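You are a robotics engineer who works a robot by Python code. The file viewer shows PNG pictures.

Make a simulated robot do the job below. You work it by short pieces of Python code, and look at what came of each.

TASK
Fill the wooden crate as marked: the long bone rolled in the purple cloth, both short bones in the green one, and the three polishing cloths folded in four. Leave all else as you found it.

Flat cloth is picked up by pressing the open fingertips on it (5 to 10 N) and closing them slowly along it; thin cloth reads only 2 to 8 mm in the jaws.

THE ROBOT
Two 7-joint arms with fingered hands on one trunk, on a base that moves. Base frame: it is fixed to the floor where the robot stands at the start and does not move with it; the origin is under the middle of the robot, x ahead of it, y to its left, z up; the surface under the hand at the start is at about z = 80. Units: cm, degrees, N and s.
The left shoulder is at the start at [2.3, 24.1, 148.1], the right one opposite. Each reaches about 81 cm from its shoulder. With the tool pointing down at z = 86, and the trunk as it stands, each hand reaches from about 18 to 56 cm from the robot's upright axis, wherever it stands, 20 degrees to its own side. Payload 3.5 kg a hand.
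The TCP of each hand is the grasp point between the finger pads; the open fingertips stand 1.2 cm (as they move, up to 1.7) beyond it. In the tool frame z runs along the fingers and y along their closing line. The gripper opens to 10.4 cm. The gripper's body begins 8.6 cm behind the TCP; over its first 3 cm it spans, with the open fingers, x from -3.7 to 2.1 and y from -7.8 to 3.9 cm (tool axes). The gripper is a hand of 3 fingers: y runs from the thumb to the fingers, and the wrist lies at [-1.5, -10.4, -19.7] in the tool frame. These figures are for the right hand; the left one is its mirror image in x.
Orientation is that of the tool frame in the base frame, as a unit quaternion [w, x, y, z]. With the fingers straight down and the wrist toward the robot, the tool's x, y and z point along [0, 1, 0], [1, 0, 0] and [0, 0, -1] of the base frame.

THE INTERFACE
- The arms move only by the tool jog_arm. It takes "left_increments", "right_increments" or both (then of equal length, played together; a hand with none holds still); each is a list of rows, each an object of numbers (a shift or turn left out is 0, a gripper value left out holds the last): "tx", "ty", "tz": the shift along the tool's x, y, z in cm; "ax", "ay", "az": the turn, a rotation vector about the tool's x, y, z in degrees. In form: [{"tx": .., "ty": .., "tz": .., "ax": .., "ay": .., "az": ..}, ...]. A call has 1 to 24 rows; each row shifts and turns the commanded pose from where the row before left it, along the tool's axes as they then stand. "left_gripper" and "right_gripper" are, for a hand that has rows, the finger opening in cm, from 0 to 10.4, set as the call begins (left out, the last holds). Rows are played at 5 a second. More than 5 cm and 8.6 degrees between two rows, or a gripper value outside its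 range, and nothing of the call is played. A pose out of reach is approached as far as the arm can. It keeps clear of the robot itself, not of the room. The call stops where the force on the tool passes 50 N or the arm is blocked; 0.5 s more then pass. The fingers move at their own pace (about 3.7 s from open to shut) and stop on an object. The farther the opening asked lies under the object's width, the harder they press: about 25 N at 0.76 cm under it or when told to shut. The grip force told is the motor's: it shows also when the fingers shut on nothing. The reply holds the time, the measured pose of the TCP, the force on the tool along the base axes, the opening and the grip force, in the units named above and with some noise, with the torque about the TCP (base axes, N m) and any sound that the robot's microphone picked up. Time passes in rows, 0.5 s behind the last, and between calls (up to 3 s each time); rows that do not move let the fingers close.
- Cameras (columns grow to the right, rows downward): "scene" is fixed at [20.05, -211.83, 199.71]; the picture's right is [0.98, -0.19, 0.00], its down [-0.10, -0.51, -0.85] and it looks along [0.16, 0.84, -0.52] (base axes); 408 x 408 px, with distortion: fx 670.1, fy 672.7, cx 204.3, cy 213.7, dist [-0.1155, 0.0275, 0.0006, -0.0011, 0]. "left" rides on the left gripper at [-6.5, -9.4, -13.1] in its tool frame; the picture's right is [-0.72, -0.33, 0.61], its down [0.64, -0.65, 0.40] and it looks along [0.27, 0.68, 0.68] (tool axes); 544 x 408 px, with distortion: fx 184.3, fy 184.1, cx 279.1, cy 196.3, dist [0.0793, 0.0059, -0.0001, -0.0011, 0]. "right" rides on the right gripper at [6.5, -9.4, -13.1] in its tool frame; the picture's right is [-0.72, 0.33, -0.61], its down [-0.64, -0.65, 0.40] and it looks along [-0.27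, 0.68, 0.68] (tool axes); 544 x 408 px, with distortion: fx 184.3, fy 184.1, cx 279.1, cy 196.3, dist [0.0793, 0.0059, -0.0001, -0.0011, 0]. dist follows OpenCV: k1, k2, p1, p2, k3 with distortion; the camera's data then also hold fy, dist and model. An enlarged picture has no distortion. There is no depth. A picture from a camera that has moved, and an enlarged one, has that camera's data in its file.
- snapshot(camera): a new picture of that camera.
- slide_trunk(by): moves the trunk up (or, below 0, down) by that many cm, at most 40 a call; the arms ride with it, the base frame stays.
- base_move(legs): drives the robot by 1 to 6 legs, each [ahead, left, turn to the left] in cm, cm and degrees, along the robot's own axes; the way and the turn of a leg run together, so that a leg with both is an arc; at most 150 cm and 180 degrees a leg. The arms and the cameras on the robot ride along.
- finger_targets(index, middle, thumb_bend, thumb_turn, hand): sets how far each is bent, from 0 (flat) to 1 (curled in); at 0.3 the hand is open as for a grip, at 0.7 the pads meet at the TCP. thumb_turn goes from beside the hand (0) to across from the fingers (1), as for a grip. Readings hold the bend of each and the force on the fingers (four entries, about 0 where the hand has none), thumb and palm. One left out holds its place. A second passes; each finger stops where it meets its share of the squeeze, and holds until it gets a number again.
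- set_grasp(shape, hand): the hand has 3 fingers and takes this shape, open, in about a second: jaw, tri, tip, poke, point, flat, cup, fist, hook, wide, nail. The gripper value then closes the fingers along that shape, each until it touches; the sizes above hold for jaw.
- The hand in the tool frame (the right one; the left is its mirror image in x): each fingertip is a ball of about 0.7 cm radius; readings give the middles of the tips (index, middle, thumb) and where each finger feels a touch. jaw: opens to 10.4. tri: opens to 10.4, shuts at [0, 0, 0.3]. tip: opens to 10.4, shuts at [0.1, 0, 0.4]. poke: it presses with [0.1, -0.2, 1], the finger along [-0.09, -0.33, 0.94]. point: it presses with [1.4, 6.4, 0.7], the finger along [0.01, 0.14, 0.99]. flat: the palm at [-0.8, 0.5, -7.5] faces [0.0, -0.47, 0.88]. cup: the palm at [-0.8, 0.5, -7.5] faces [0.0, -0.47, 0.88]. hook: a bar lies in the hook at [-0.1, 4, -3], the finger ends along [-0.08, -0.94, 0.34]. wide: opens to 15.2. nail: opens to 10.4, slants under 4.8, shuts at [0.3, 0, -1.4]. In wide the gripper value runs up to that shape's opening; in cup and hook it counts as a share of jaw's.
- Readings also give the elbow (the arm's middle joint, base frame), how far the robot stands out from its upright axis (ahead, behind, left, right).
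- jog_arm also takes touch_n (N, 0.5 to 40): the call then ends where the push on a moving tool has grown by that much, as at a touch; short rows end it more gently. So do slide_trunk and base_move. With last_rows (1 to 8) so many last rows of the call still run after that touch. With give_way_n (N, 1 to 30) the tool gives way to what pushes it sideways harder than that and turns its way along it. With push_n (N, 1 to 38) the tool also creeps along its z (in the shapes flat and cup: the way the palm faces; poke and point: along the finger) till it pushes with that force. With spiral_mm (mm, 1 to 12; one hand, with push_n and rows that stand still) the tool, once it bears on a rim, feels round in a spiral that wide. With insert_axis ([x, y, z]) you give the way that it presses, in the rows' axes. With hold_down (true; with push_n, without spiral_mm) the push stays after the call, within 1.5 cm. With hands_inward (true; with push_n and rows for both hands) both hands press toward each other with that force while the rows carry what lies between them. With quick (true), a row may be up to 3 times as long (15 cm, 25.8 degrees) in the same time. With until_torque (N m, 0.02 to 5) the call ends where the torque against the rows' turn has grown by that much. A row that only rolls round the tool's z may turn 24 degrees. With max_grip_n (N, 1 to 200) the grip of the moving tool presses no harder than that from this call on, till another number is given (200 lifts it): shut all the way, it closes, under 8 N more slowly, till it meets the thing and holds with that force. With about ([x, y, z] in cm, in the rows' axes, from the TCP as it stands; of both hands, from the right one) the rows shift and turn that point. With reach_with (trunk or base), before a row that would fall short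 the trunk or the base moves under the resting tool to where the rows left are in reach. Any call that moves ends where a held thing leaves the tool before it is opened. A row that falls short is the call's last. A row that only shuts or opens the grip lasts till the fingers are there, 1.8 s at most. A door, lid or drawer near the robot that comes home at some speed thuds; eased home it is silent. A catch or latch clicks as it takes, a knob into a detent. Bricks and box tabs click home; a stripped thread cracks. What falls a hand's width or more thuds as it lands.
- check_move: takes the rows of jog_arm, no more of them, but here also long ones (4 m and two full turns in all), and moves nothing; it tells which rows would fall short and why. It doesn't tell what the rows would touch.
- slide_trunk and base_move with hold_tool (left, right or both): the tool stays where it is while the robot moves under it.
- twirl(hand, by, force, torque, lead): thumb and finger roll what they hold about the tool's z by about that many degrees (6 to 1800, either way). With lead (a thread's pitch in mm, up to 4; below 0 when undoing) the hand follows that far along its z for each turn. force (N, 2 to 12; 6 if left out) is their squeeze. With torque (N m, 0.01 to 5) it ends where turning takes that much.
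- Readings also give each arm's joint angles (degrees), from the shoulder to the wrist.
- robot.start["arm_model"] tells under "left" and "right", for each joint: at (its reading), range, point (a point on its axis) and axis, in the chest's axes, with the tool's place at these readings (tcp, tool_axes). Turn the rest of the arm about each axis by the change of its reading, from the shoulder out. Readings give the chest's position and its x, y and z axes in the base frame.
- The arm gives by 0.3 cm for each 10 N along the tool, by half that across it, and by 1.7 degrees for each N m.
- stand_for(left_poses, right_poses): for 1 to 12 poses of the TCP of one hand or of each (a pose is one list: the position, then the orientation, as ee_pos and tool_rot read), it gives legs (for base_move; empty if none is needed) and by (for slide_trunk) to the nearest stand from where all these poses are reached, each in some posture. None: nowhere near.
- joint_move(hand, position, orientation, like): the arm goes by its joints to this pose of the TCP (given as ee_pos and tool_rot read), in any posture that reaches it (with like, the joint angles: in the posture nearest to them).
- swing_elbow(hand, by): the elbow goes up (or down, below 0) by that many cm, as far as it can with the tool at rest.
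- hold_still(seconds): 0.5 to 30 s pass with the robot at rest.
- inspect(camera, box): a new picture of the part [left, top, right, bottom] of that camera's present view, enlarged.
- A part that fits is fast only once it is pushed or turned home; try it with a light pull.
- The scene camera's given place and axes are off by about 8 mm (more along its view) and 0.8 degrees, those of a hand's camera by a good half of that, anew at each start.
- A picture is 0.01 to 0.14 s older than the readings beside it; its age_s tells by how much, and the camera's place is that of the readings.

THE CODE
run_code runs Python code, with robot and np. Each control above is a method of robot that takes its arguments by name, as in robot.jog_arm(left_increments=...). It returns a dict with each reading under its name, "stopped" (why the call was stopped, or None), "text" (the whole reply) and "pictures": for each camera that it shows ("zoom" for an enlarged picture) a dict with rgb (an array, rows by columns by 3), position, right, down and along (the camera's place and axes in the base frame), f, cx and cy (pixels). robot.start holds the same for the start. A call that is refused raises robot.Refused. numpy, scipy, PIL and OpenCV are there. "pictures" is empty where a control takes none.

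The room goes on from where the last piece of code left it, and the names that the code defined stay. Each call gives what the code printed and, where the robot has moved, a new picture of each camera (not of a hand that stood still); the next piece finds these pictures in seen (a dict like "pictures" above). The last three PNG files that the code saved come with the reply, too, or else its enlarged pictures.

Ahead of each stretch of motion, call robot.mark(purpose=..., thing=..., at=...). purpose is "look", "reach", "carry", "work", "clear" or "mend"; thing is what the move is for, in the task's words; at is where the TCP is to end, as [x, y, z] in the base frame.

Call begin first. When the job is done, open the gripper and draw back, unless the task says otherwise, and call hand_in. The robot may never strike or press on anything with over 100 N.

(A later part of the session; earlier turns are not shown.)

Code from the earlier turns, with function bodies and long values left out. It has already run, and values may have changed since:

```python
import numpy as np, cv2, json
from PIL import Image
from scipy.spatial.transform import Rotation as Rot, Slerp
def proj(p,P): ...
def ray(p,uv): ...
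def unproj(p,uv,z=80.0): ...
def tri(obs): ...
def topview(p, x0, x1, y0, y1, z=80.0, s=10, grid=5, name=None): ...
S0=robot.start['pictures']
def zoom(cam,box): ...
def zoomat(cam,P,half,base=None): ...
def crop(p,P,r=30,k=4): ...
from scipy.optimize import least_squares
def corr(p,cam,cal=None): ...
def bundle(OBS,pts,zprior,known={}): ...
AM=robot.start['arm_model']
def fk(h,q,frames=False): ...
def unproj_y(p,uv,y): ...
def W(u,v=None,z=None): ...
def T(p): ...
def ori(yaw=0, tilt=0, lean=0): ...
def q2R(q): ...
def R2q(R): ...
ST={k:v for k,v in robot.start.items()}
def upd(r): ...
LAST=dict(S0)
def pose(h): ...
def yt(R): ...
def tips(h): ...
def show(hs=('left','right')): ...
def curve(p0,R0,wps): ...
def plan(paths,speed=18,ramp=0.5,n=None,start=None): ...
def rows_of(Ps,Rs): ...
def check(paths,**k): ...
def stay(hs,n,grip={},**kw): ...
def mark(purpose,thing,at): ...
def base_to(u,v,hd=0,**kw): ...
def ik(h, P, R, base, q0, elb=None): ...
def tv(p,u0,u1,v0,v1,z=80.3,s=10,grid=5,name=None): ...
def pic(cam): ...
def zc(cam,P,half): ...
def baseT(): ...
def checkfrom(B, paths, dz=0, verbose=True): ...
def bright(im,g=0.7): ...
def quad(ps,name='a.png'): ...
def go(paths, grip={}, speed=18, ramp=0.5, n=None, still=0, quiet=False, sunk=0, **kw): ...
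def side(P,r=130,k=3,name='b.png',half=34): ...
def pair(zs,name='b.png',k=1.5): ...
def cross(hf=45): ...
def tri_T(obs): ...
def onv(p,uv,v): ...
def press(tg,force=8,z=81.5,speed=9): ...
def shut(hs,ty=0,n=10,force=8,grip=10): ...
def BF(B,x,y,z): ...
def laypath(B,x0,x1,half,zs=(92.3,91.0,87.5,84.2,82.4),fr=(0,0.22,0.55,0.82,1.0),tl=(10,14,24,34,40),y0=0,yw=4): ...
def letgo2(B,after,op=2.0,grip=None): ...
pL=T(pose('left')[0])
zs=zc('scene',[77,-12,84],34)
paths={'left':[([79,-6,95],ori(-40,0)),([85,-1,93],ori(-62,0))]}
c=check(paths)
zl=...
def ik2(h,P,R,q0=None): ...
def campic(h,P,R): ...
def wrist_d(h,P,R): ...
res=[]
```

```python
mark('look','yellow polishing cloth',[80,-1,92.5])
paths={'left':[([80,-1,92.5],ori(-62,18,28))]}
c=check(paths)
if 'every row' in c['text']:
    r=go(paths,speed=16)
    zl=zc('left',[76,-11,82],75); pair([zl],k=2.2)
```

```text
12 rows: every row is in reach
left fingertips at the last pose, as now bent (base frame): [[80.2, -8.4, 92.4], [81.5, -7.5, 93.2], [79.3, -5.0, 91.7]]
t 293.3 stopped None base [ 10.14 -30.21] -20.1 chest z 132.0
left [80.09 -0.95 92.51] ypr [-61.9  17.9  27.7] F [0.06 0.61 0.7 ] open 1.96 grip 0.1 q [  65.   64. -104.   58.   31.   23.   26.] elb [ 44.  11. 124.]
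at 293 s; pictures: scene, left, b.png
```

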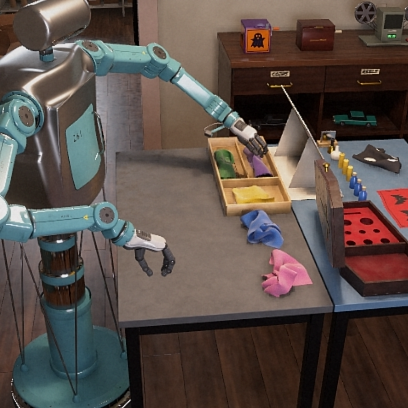

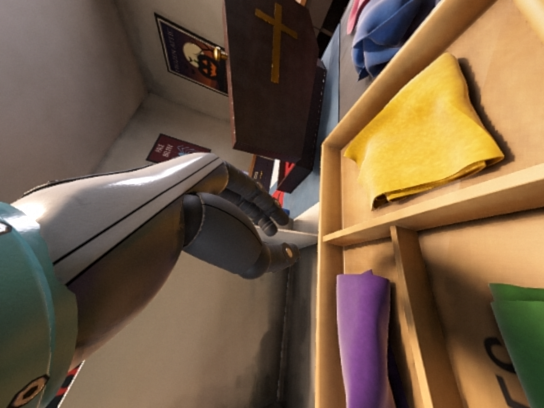

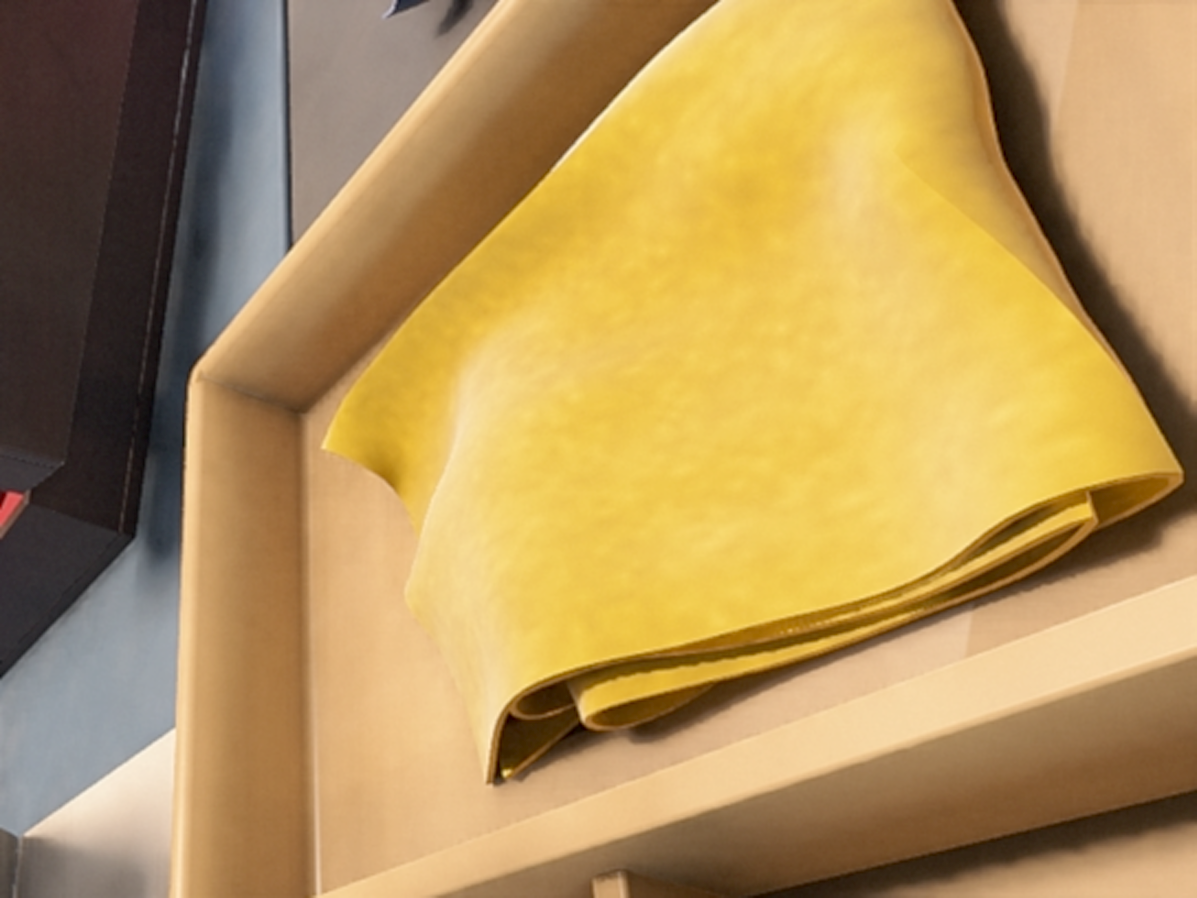

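```python
for n,uv,z in (('top corner',(490,780),80.9),('2nd',(508,777),80.9),('loop2',(515,710),82),('loop3',(590,725),81.3),('end3',(712,688),80.95),('crease left',(1182,478),82),('crease left in',(1090,495),82)):
    print(n,T(unproj(zl,np.array([uv])/2.2,z))[0])
pl=pic('left'); zl2=zc('left',[71,-12,82],80)
print(tri_T([(zl,(1182/2.2,478/2.2)),(zs,(103/1.7,335/1.7))]))
print(tri_T([(zl,(325/2.2,447/2.2)),(zs,(528/1.7,405/1.7))]))
pair([zl2],k=2.2); Image.fromarray(tv(pl,62,90,-26,0,z=81.5,s=24,grid=2)).save('a.png')
zb=zc('scene',[92,-10,86],34); pair([zb],'c.png',k=2)
```

```text
top corner [81.29 -6.59 80.9 ]
2nd [80.82 -6.49 80.9 ]
loop2 [79.4  -7.11 82.  ]
loop3 [78.42 -6.59 81.3 ]
end3 [76.29 -6.52 80.95]
crease left [69.71 -6.02 82.  ]
crease left in [70.49 -6.3  82.  ]
(array([69.79, -6.2 , 81.7 ]), [array([ 1.1, -0.3]), array([ 0.4, -0.2])])
(array([ 82.83, -15.43,  83.44]), [array([ 0.7, -0.3]), array([ 0.5, -0.6])])
at 293 s; pictures: b.png, a.png, c.png
```

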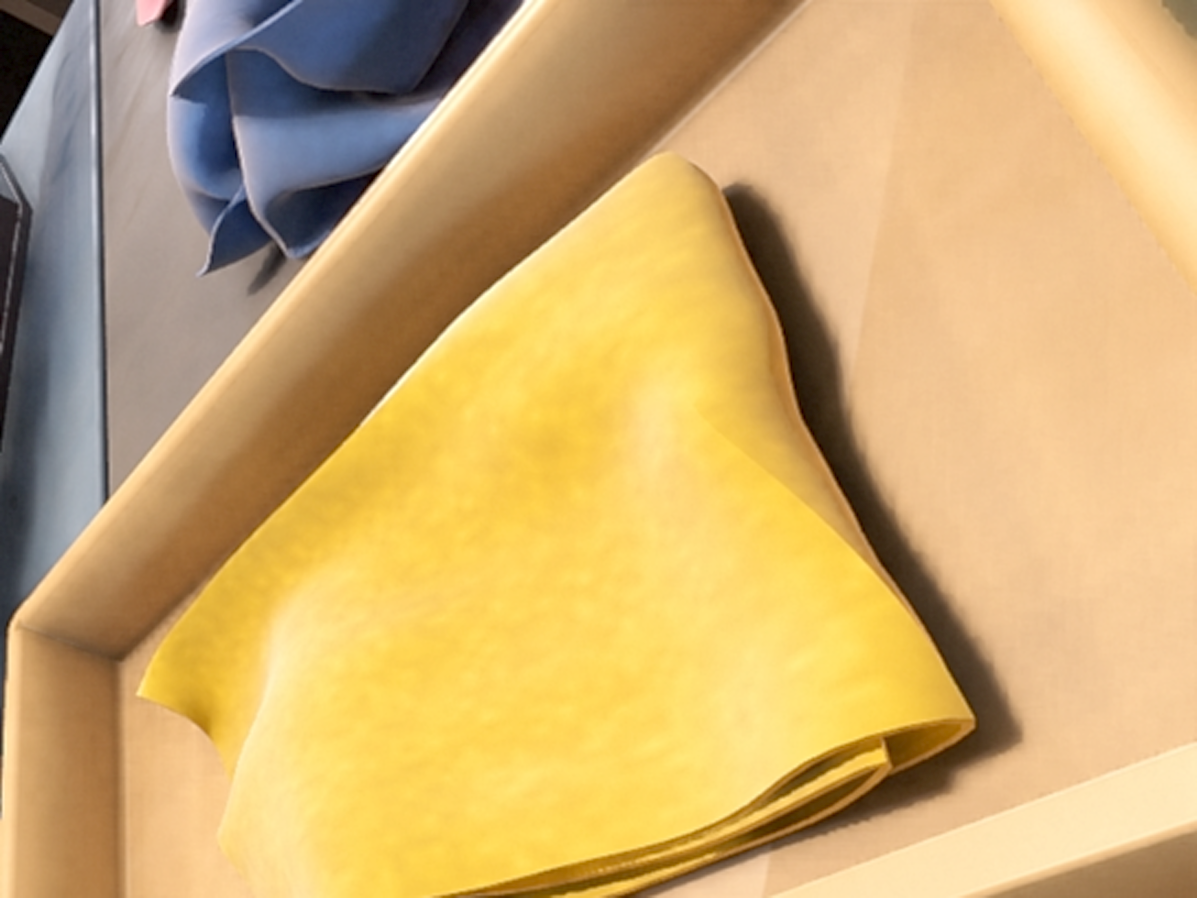

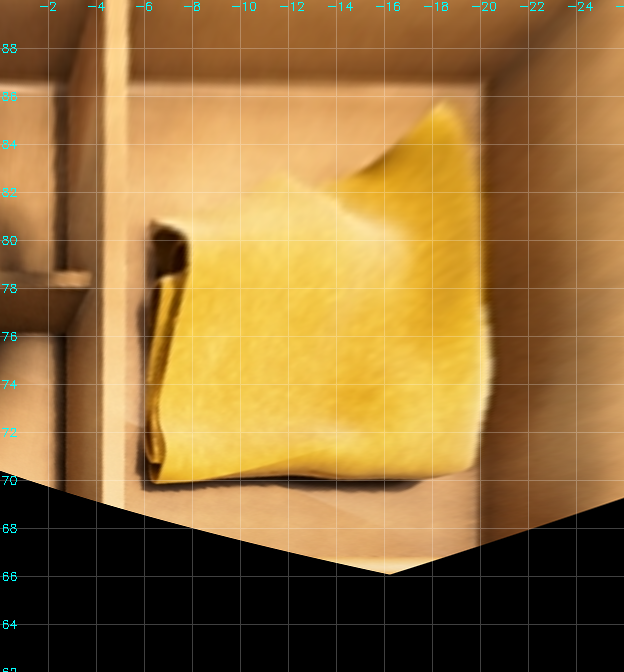

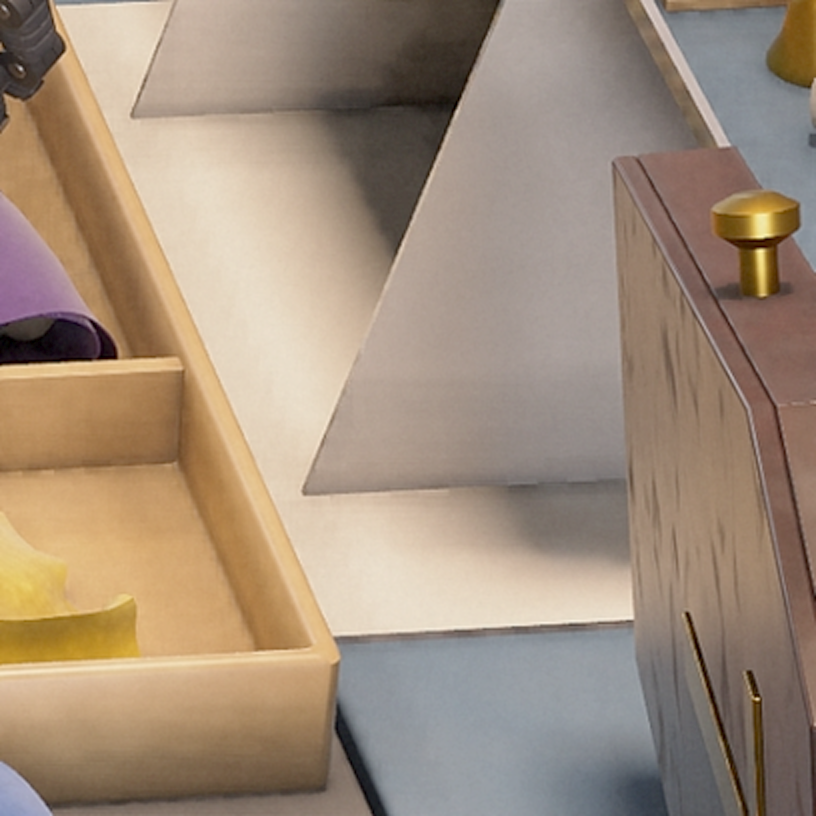

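```python
mark('mend','yellow polishing cloth',[71.3,-12,82.2])
r=go({'left':[([74,-9,91],ori(-25,8,8)),([71.2,-12,87],ori(0,5)),([71.25,-12,84.2],ori(0,5))]},grip={'left':3.3},speed=14,quiet=True)
r=go({'left':[([71.25,-12,81.9],ori(0,5))]},n=7,ramp=0,touch_n=5)
print(tips('left'),ST['left_finger forces'])
zs=zc('scene',[74,-12,83],34); pair([zs,zc('left',[72,-13,82],70)],k=1.7)
```

```text
t 299.8 stopped stopped in row 7 (left hand): the force on the tool changed by as much as was asked; the commanded pose now lies on the row's line, as far along as the tool got base [ 10.14 -30.21] -20.1 chest z 132.03
left [ 71.22 -11.99  82.25] ypr [-0.1  5.   0. ] F [-0.12  0.29  0.7 ] open 3.33 grip 0.1 q [ 30.  47. -55.  80.  11. -45.  72.] elb [ 40.   6. 113.]
[[ 73.62 -12.56  82.05]
 [ 73.71 -10.88  82.05]
 [ 68.85 -12.    81.67]] [0.0, 0.0, 0.1, 0.0, 0.7, 0.1]
at 300 s; pictures: scene, left, b.png
```

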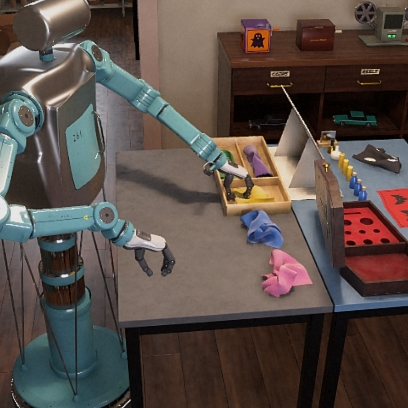

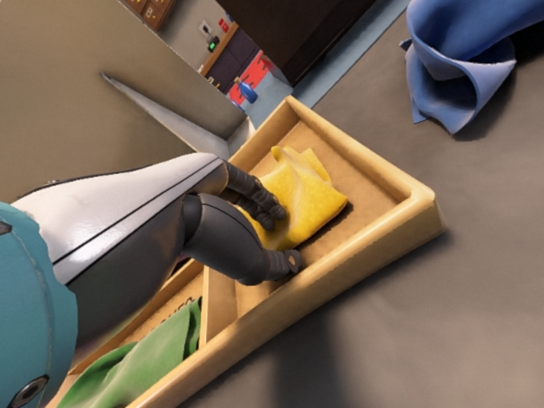

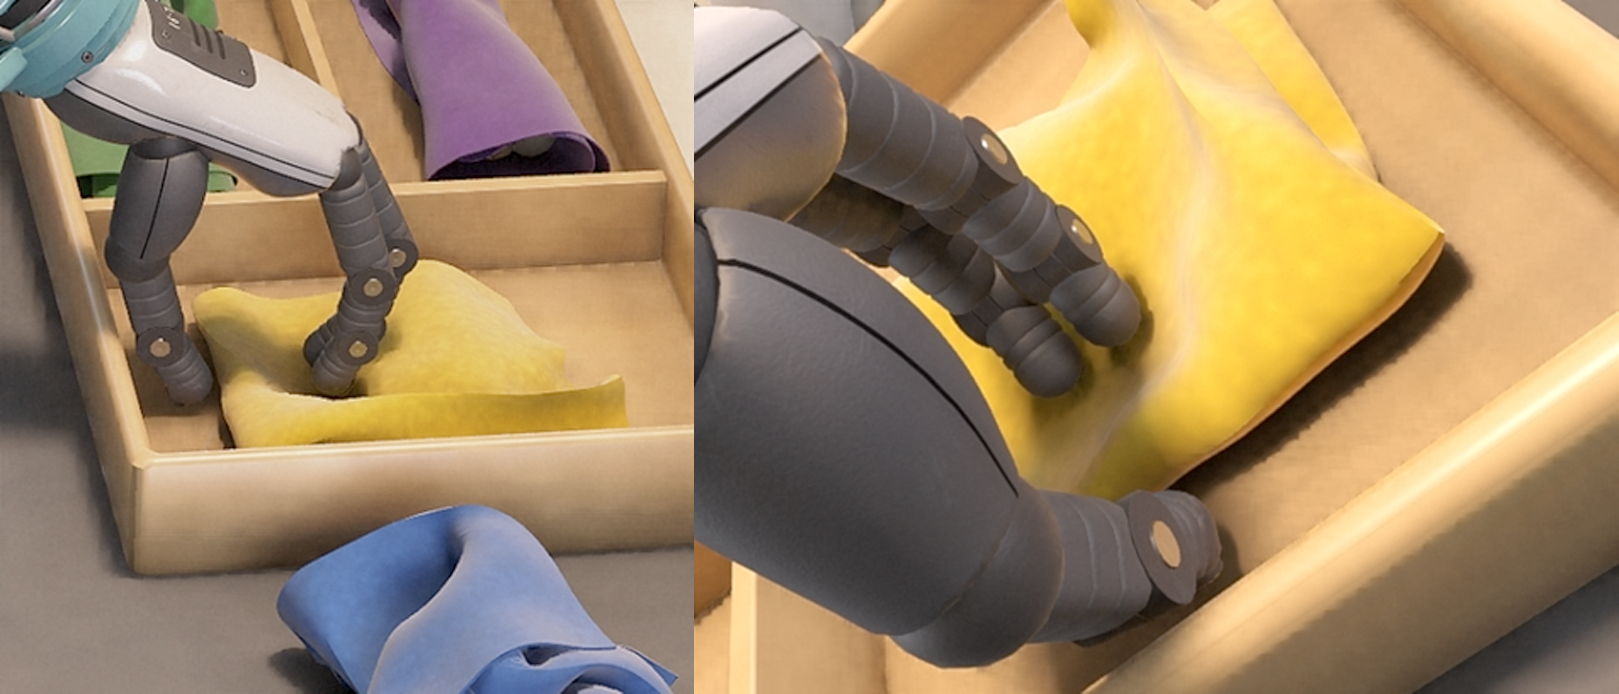

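```python
shut(['left'],ty=1.3,n=8,force=4)
zs=zc('scene',[74,-12,83],34); pair([zs,zc('left',[72,-13,82],70)],k=1.7)
```

```text
t 301.9 stopped None base [ 10.14 -30.21] -20.1 chest z 132.04
left [ 72.59 -12.09  82.33] ypr [-0.1  5.1 -0.1] F [-0.91  0.14  4.  ] open 0.0 grip 10.1 q [ 32.  46. -55.  76.  12. -44.  70.] elb [ 41.   5. 113.]
left gaps [1.57 1.64] mid -0.53
at 302 s; pictures: scene, left, b.png
```

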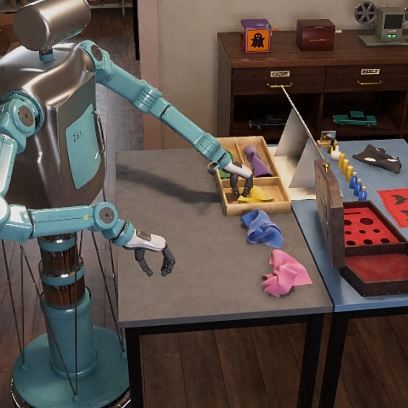

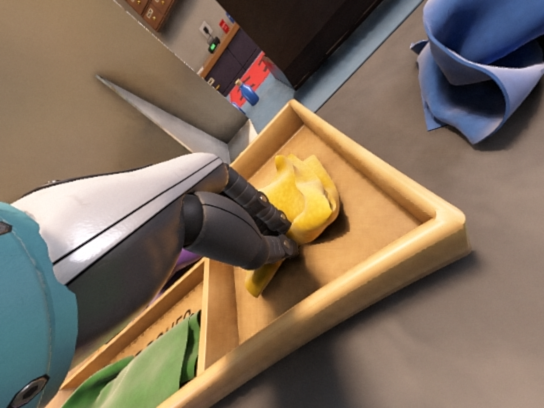

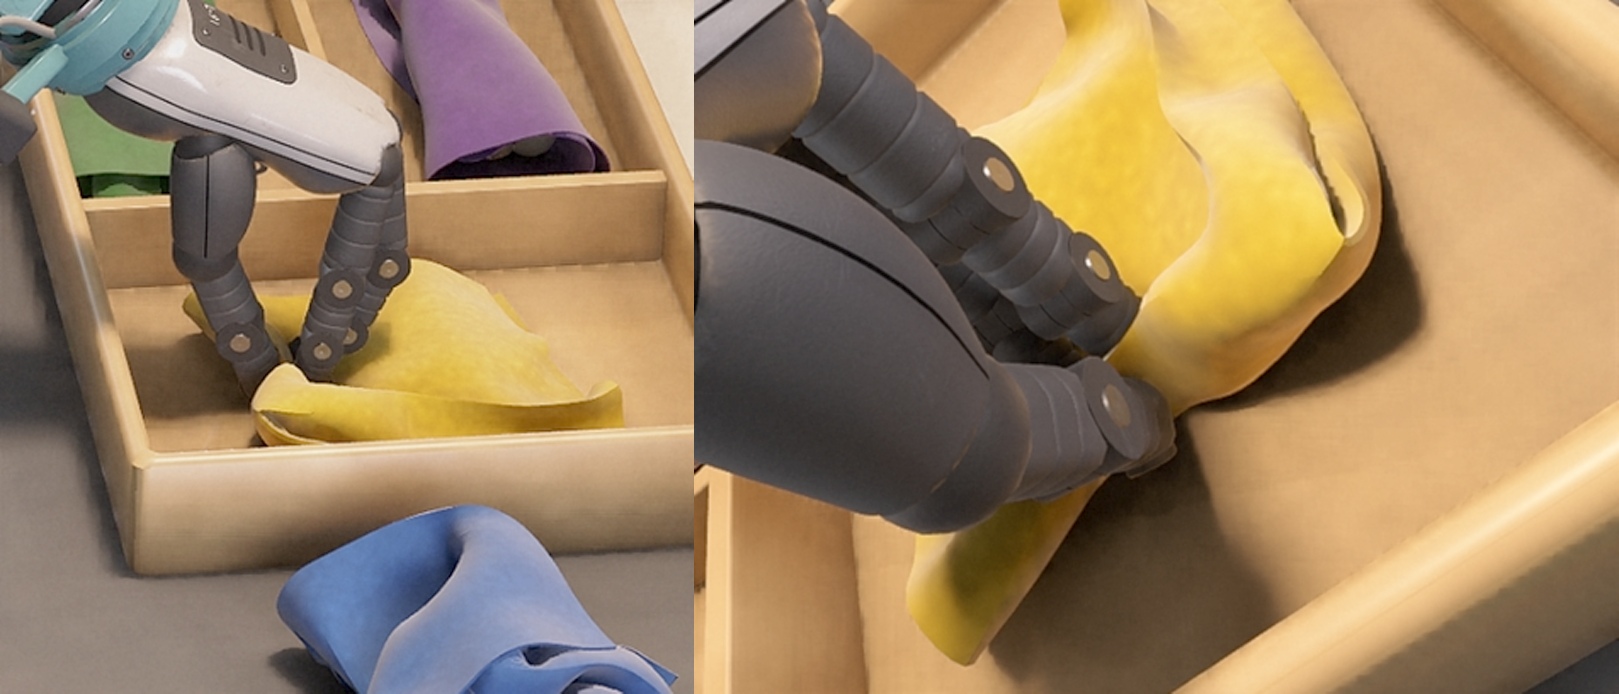

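```python
r=go({'left':[([73.5,-12.2,86.5],ori(0,8)),([77,-12.4,93],ori(0,15)),([82,-12.4,97],ori(0,24))]},speed=11,sunk=0.25)
print(ST['left_fingertips'], wrist_d('left',[89.5,-12.4,93.2],ori(0,28)))
zs=zc('scene',[82,-12,91],36); zl=zc('left',[82,-13,89],100); pair([zs,zl],k=1.7)
```

```text
t 304.6 stopped None base [ 10.14 -30.21] -20.1 chest z 132.02
left [ 82.03 -12.31  97.04] ypr [-0.3 23.9  0.2] F [-0.03  0.5   0.2 ] open 0.0 grip 9.7 q [ 40.  49. -49.  83.   3. -46.  71.] elb [ 43.   6. 116.]
[[-0.69, 0.29, 0.33], [1.19, 0.19, 0.46], [-0.02, -1.24, 0.41]] 55.463139972348664
at 305 s; pictures: scene, left, b.png
```

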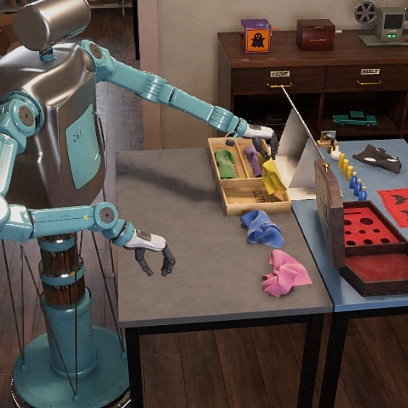

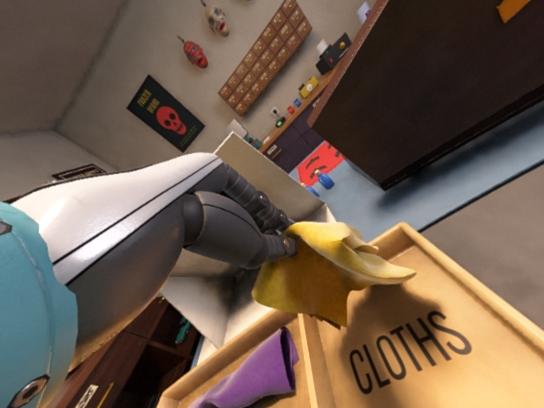

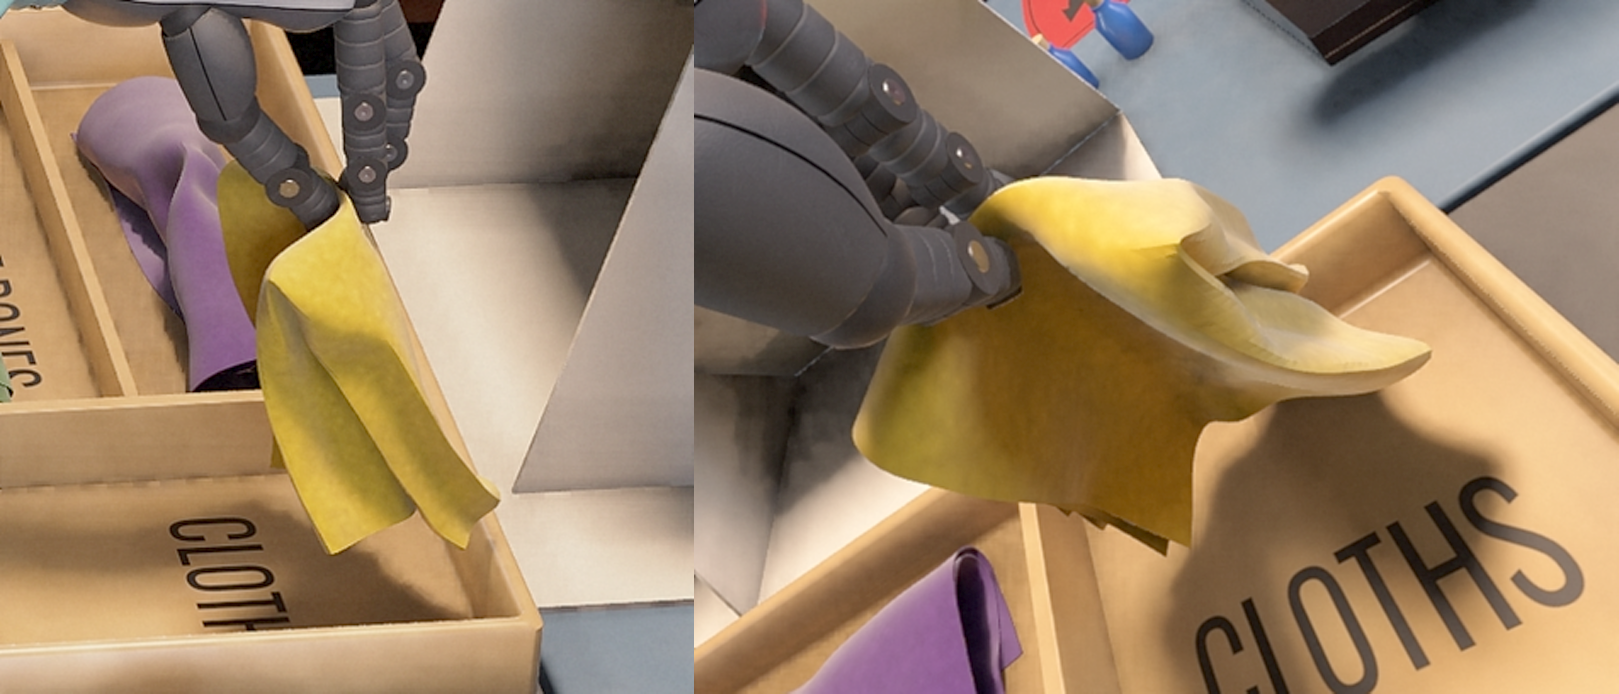

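```python
paths={'left':[([88,-12.6,97.3],ori(0,27)),([90,-12.6,95.8],ori(0,29)),([89.6,-12.6,93.8],ori(0,29)),([86,-12.6,93.2],ori(0,30)),([81.5,-12.5,91.3],ori(0,32)),([78.2,-12.4,88.2],ori(0,34))]}
c=check(paths,speed=8)
if 'every row' in c['text']:
    r=go(paths,speed=8)
    zs=zc('scene',[82,-12,87],34); zl=zc('left',[82,-13,86],90); pair([zs,zl],k=1.7)
```

```text
18 rows: every row is in reach
left fingertips at the last pose, as now bent (base frame): [[77.5, -18.6, 88.0], [77.6, -16.8, 87.9], [76.3, -17.9, 87.2]]
t 308.4 stopped None base [ 10.14 -30.21] -20.1 chest z 132.04
left [ 78.18 -12.45  88.17] ypr [ 0.3 34.  -0.5] F [0.59 1.55 1.  ] open 0.0 grip 9.9 q [ 21.  39. -38.  76. -38. -38.  95.] elb [ 37.   4. 109.]
at 308 s; pictures: scene, left, b.png
```

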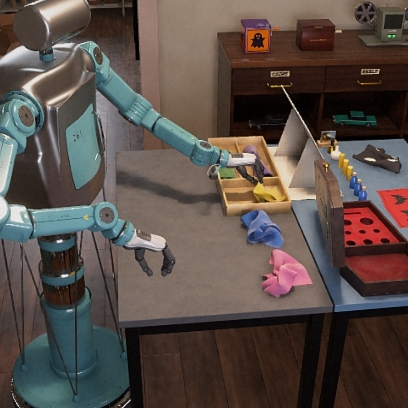

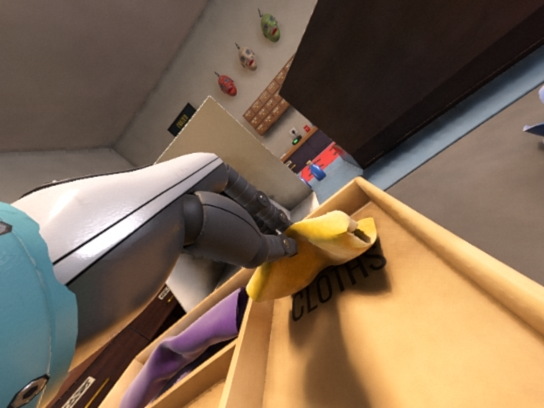

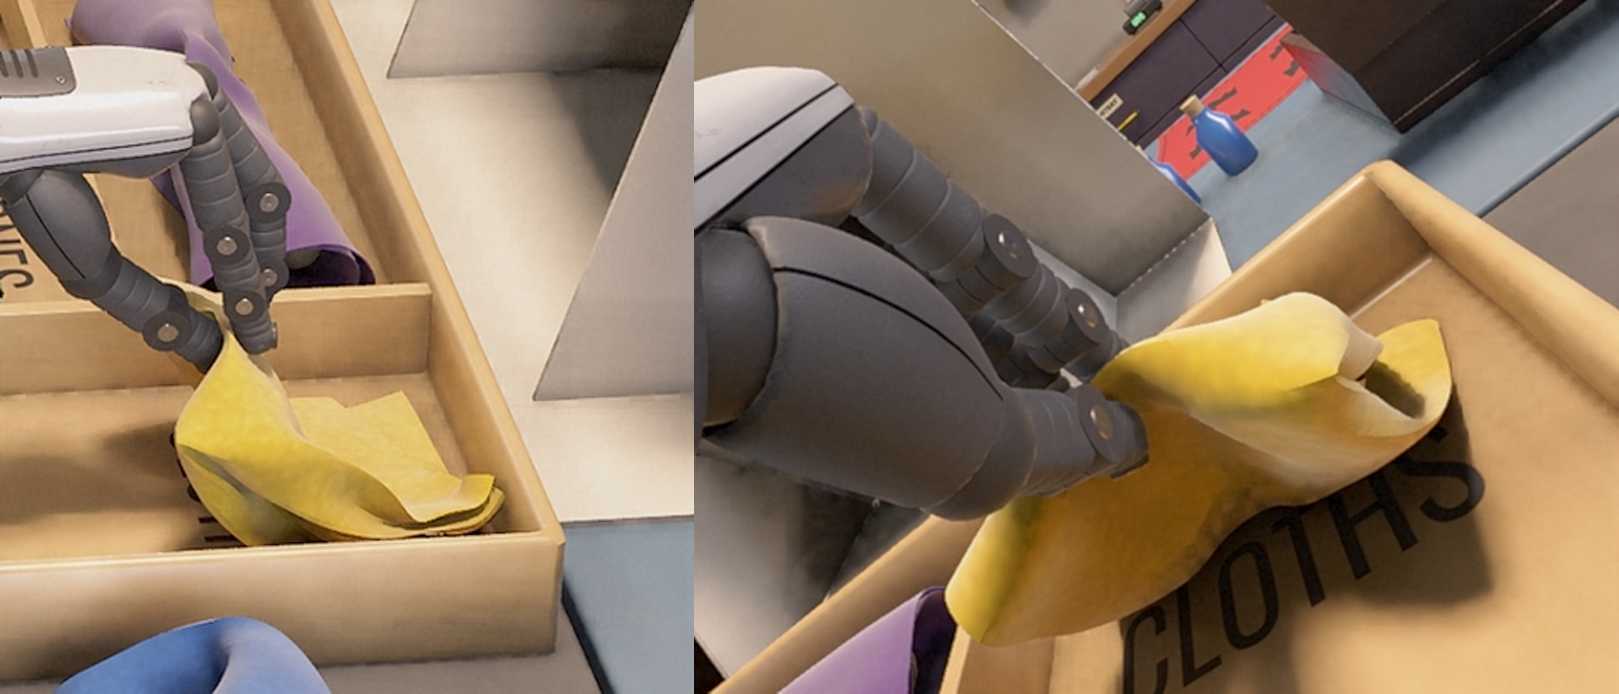

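```python
r=go({'left':[([74.8,-12.4,85.0],ori(0,36)),([72.2,-12.4,83.4],ori(0,38))]},speed=7,quiet=True)
mark('clear','yellow polishing cloth',[70,-20,94])
pL=T(pose('left')[0])
go({'left':[(pL+[-0.5,0,0.45],ori(0,36))]},grip={'left':2.0},n=4,ramp=0,quiet=True)
r=go({'left':[(pL+[-2.0,0,2.0],ori(0,33)),(pL+[-3,0,6],ori(0,22)),([66,-15,95],ori(-15,0))]},speed=14)
zs=zc('scene',[77,-12,84],34); zl=zc('left',[77,-13,82],80); pair([zs,zl],k=1.7)
Image.fromarray(np.hstack([tv(pic('left'),62,90,-26,0,z=81.5,s=18,grid=2),tv(zs,62,90,-26,0,z=81.5,s=18,grid=2)])).save('a.png')
```

```text
t 314.2 stopped None base [ 10.14 -30.21] -20.1 chest z 131.99
left [ 66.   -15.01  95.06] ypr [-15.    0.1  -0.1] F [0.47 0.43 0.  ] open 2.07 grip 0.1 q [ 29.  60. -44. 110.  32. -61.  51.] elb [ 40.  11. 118.]
at 314 s; pictures: scene, left, b.png, a.png
```

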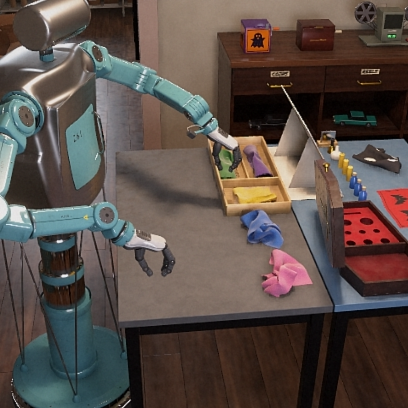

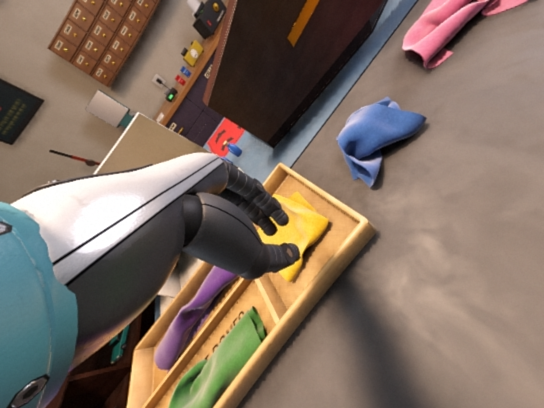

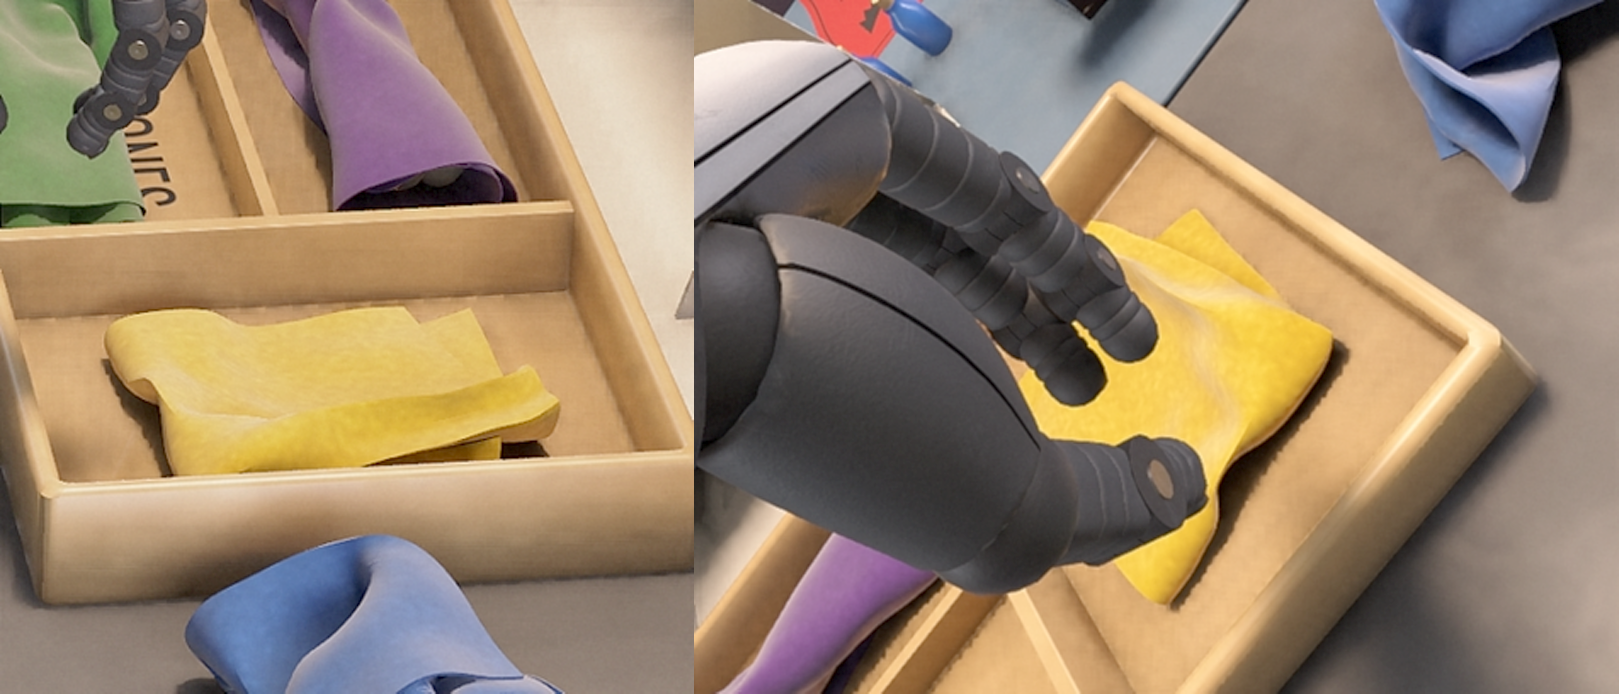

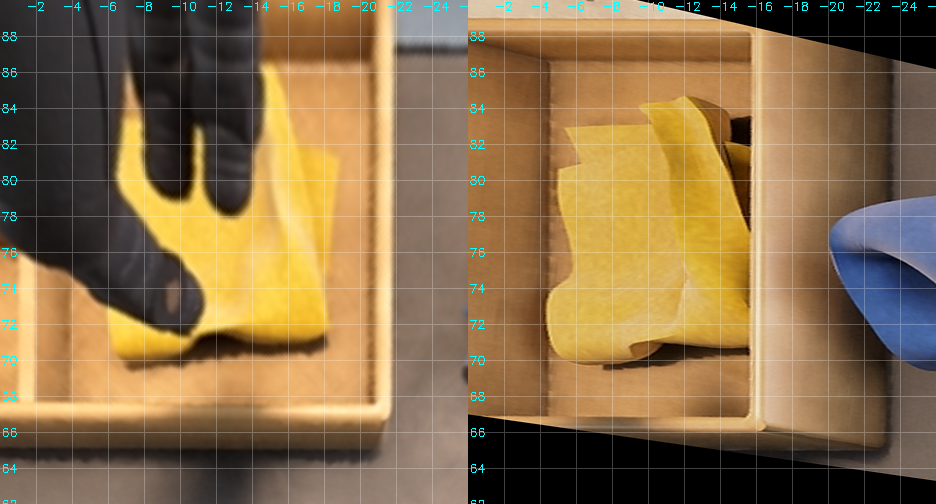

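```python
zl=zc('left',[76,-32,82],50); zs=zc('scene',[76,-33,82],34); zr=zc('right',[76,-36,82],34)
pair([zl],'a.png',k=2.2); pair([zs],'b.png',k=2.4); pair([zr],'c.png',k=2)
```

```text
at 314 s; pictures: a.png, b.png, c.png
```

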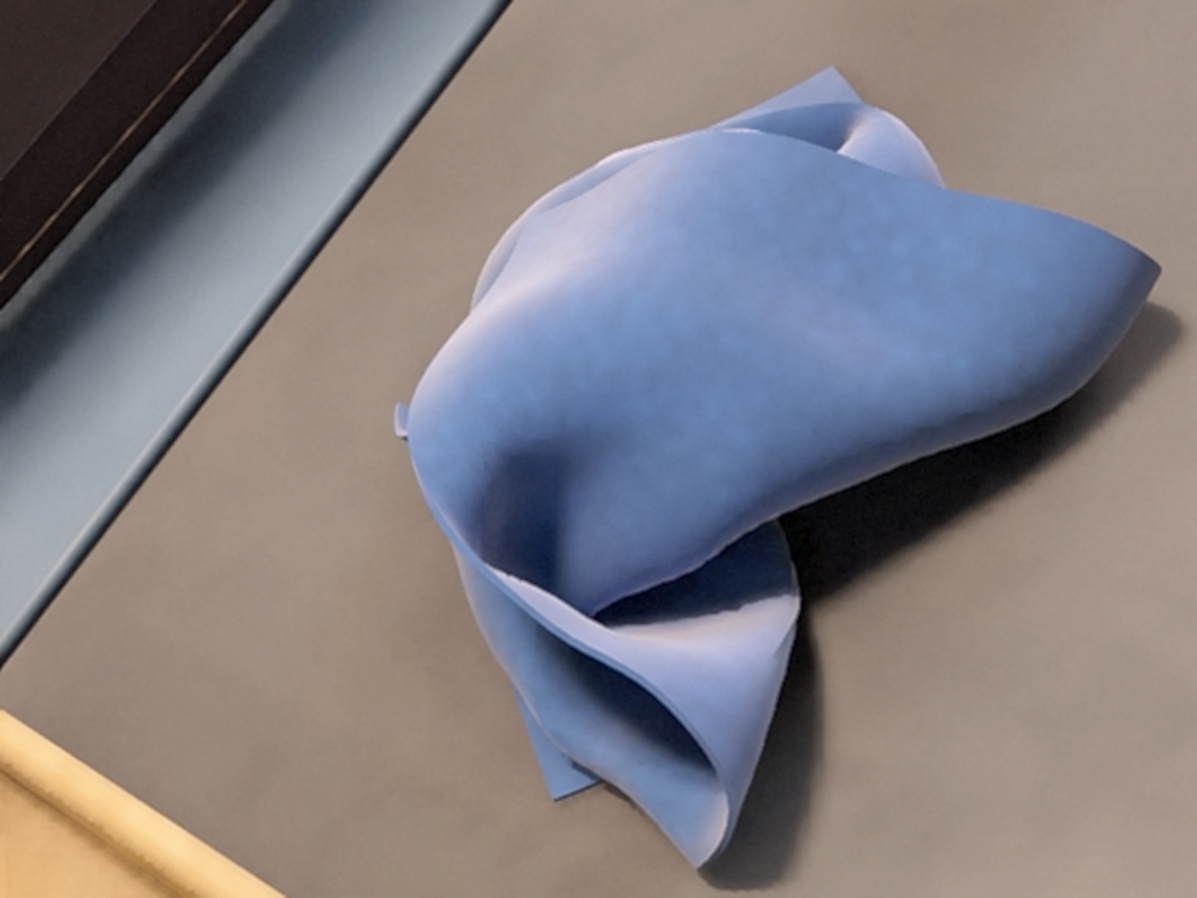

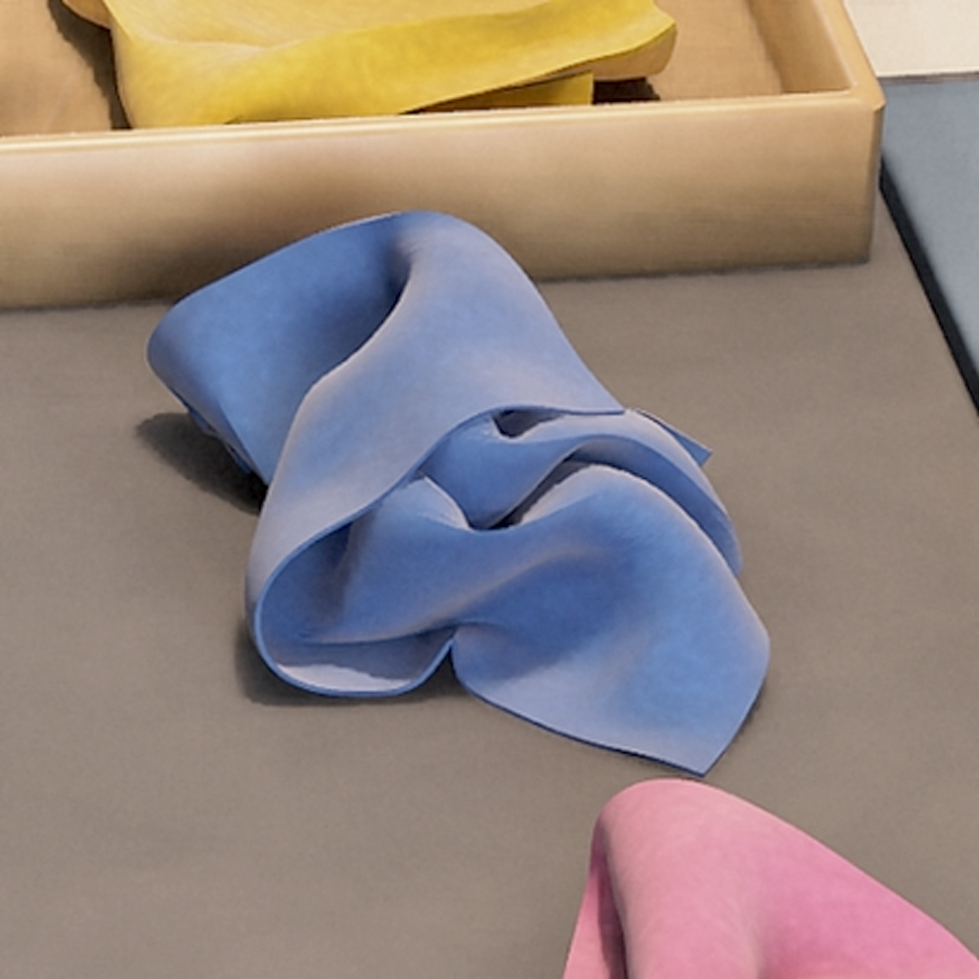

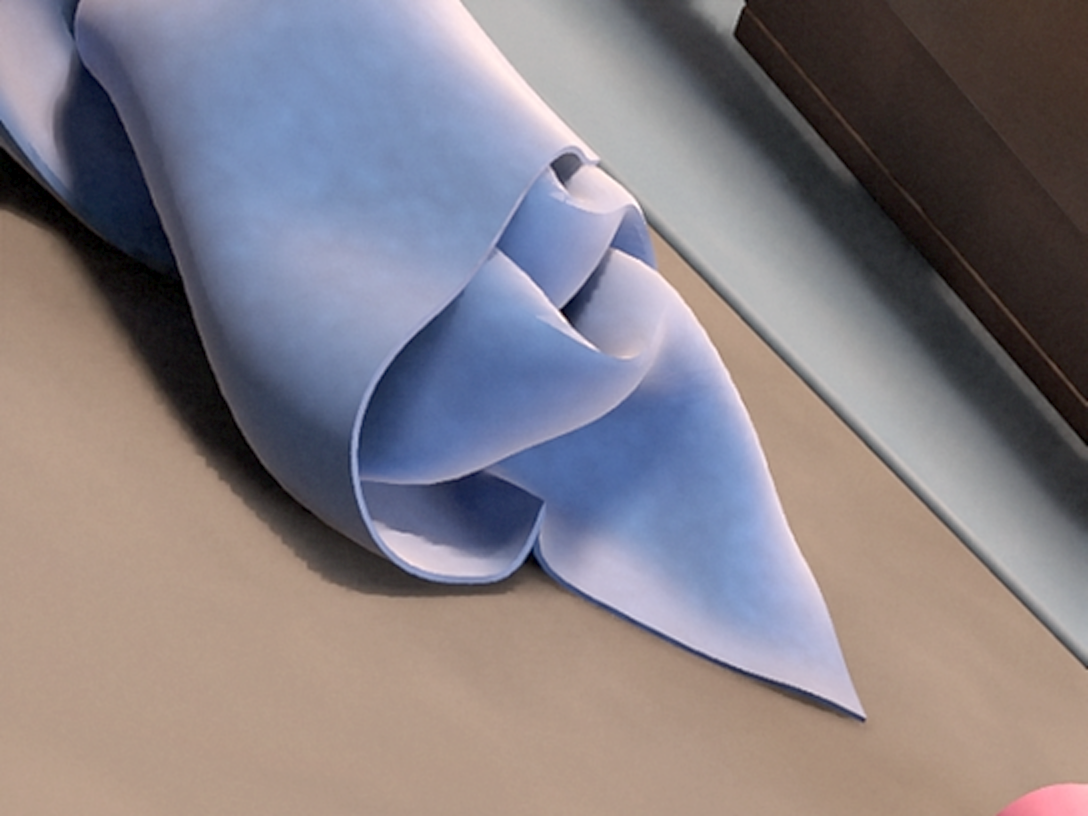

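```python
S_=lambda u,v:(zs,(u/2.4,v/2.4)); L_=lambda u,v:(zl,(u/2.2,v/2.2)); R_2=lambda u,v:(zr,(u/2,v/2))
print('A',tri_T([S_(705,772),L_(833,67),R_2(865,718)]))
print('B',tri_T([S_(624,411),R_2(598,160)]))
print('cusp',tri_T([S_(455,640),R_2(545,502)]))
print('loop near',tri_T([S_(257,620),L_(1160,268),R_2(356,450)]))
print('loop top',tri_T([S_(410,478),R_2(478,270)]))
print('C',tri_T([S_(710,455),L_(398,420)]))
for P_,R_ in (([71.5,-35,82],ori(-20,10)),([71.5,-35,82],ori(-10,15)),([78,-33,84],ori(-65,0,25))): print(wrist_d('left',P_,R_))
```

```text
A (array([ 79.06, -41.76,  80.25]), [array([-1.1, -0.5]), array([-1.1,  1. ]), array([2. , 1.1])])
B (array([ 78.64, -34.16,  84.8 ]), [array([ 0.1, -1.1]), array([0.2, 1.7])])
cusp (array([ 74.34, -37.66,  81.37]), [array([ 0.2, -1.5]), array([0.1, 2.4])])
loop near (array([ 69.87, -37.37,  82.08]), [array([-1.1, -2.2]), array([-3.7, -2.5]), array([-1.2,  6. ])])
loop top (array([ 73.5 , -35.96,  84.36]), [array([-0.,  2.]), array([-0.6, -4.4])])
C (array([ 81.37, -31.42,  81.59]), [array([-0.3,  0.2]), array([-0.6, -0.3])])
52.97467151369694
52.96724017931075
56.61033947102642
at 314 s; pictures: none, as the robot has not moved
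```

```python
mark('reach','blue polishing cloth',[76.5,-33.5,85])
Rb=ori(-68,0,20)
paths={'left':[([72,-28,92.5],ori(-52,0,14)),([75.7,-33.8,87.8],Rb)]}
c=check({'left':paths['left']+[([76.55,-33.5,84.8],Rb)]})
if 'every row' in c['text']:
    r=go(paths,grip={'left':3.2},speed=15)
    zl=zc('left',[76.5,-34,85],60); zs=zc('scene',[76,-33,84],34); pair([zs,zl],k=1.7)
    print(tips('left'))
```

```text
13 rows: every row is in reach
left fingertips at the last pose, as now bent (base frame): [[74.1, -40.6, 84.1], [75.6, -40.1, 84.7], [73.5, -37.1, 84.4]]
t 317.5 stopped None base [ 10.14 -30.21] -20.1 chest z 132.01
left [ 75.69 -33.83  87.68] ypr [-67.9   0.   19.9] F [ 0.48  0.23 -0.4 ] open 3.15 grip 0.1 q [ 55.  24. -66.  55.  52. -35. -23.] elb [ 47.  -8. 115.]
[[ 76.14 -36.19  87.09]
 [ 77.64 -35.56  87.74]
 [ 74.87 -31.6   87.41]]
at 317 s; pictures: scene, left, b.png
```

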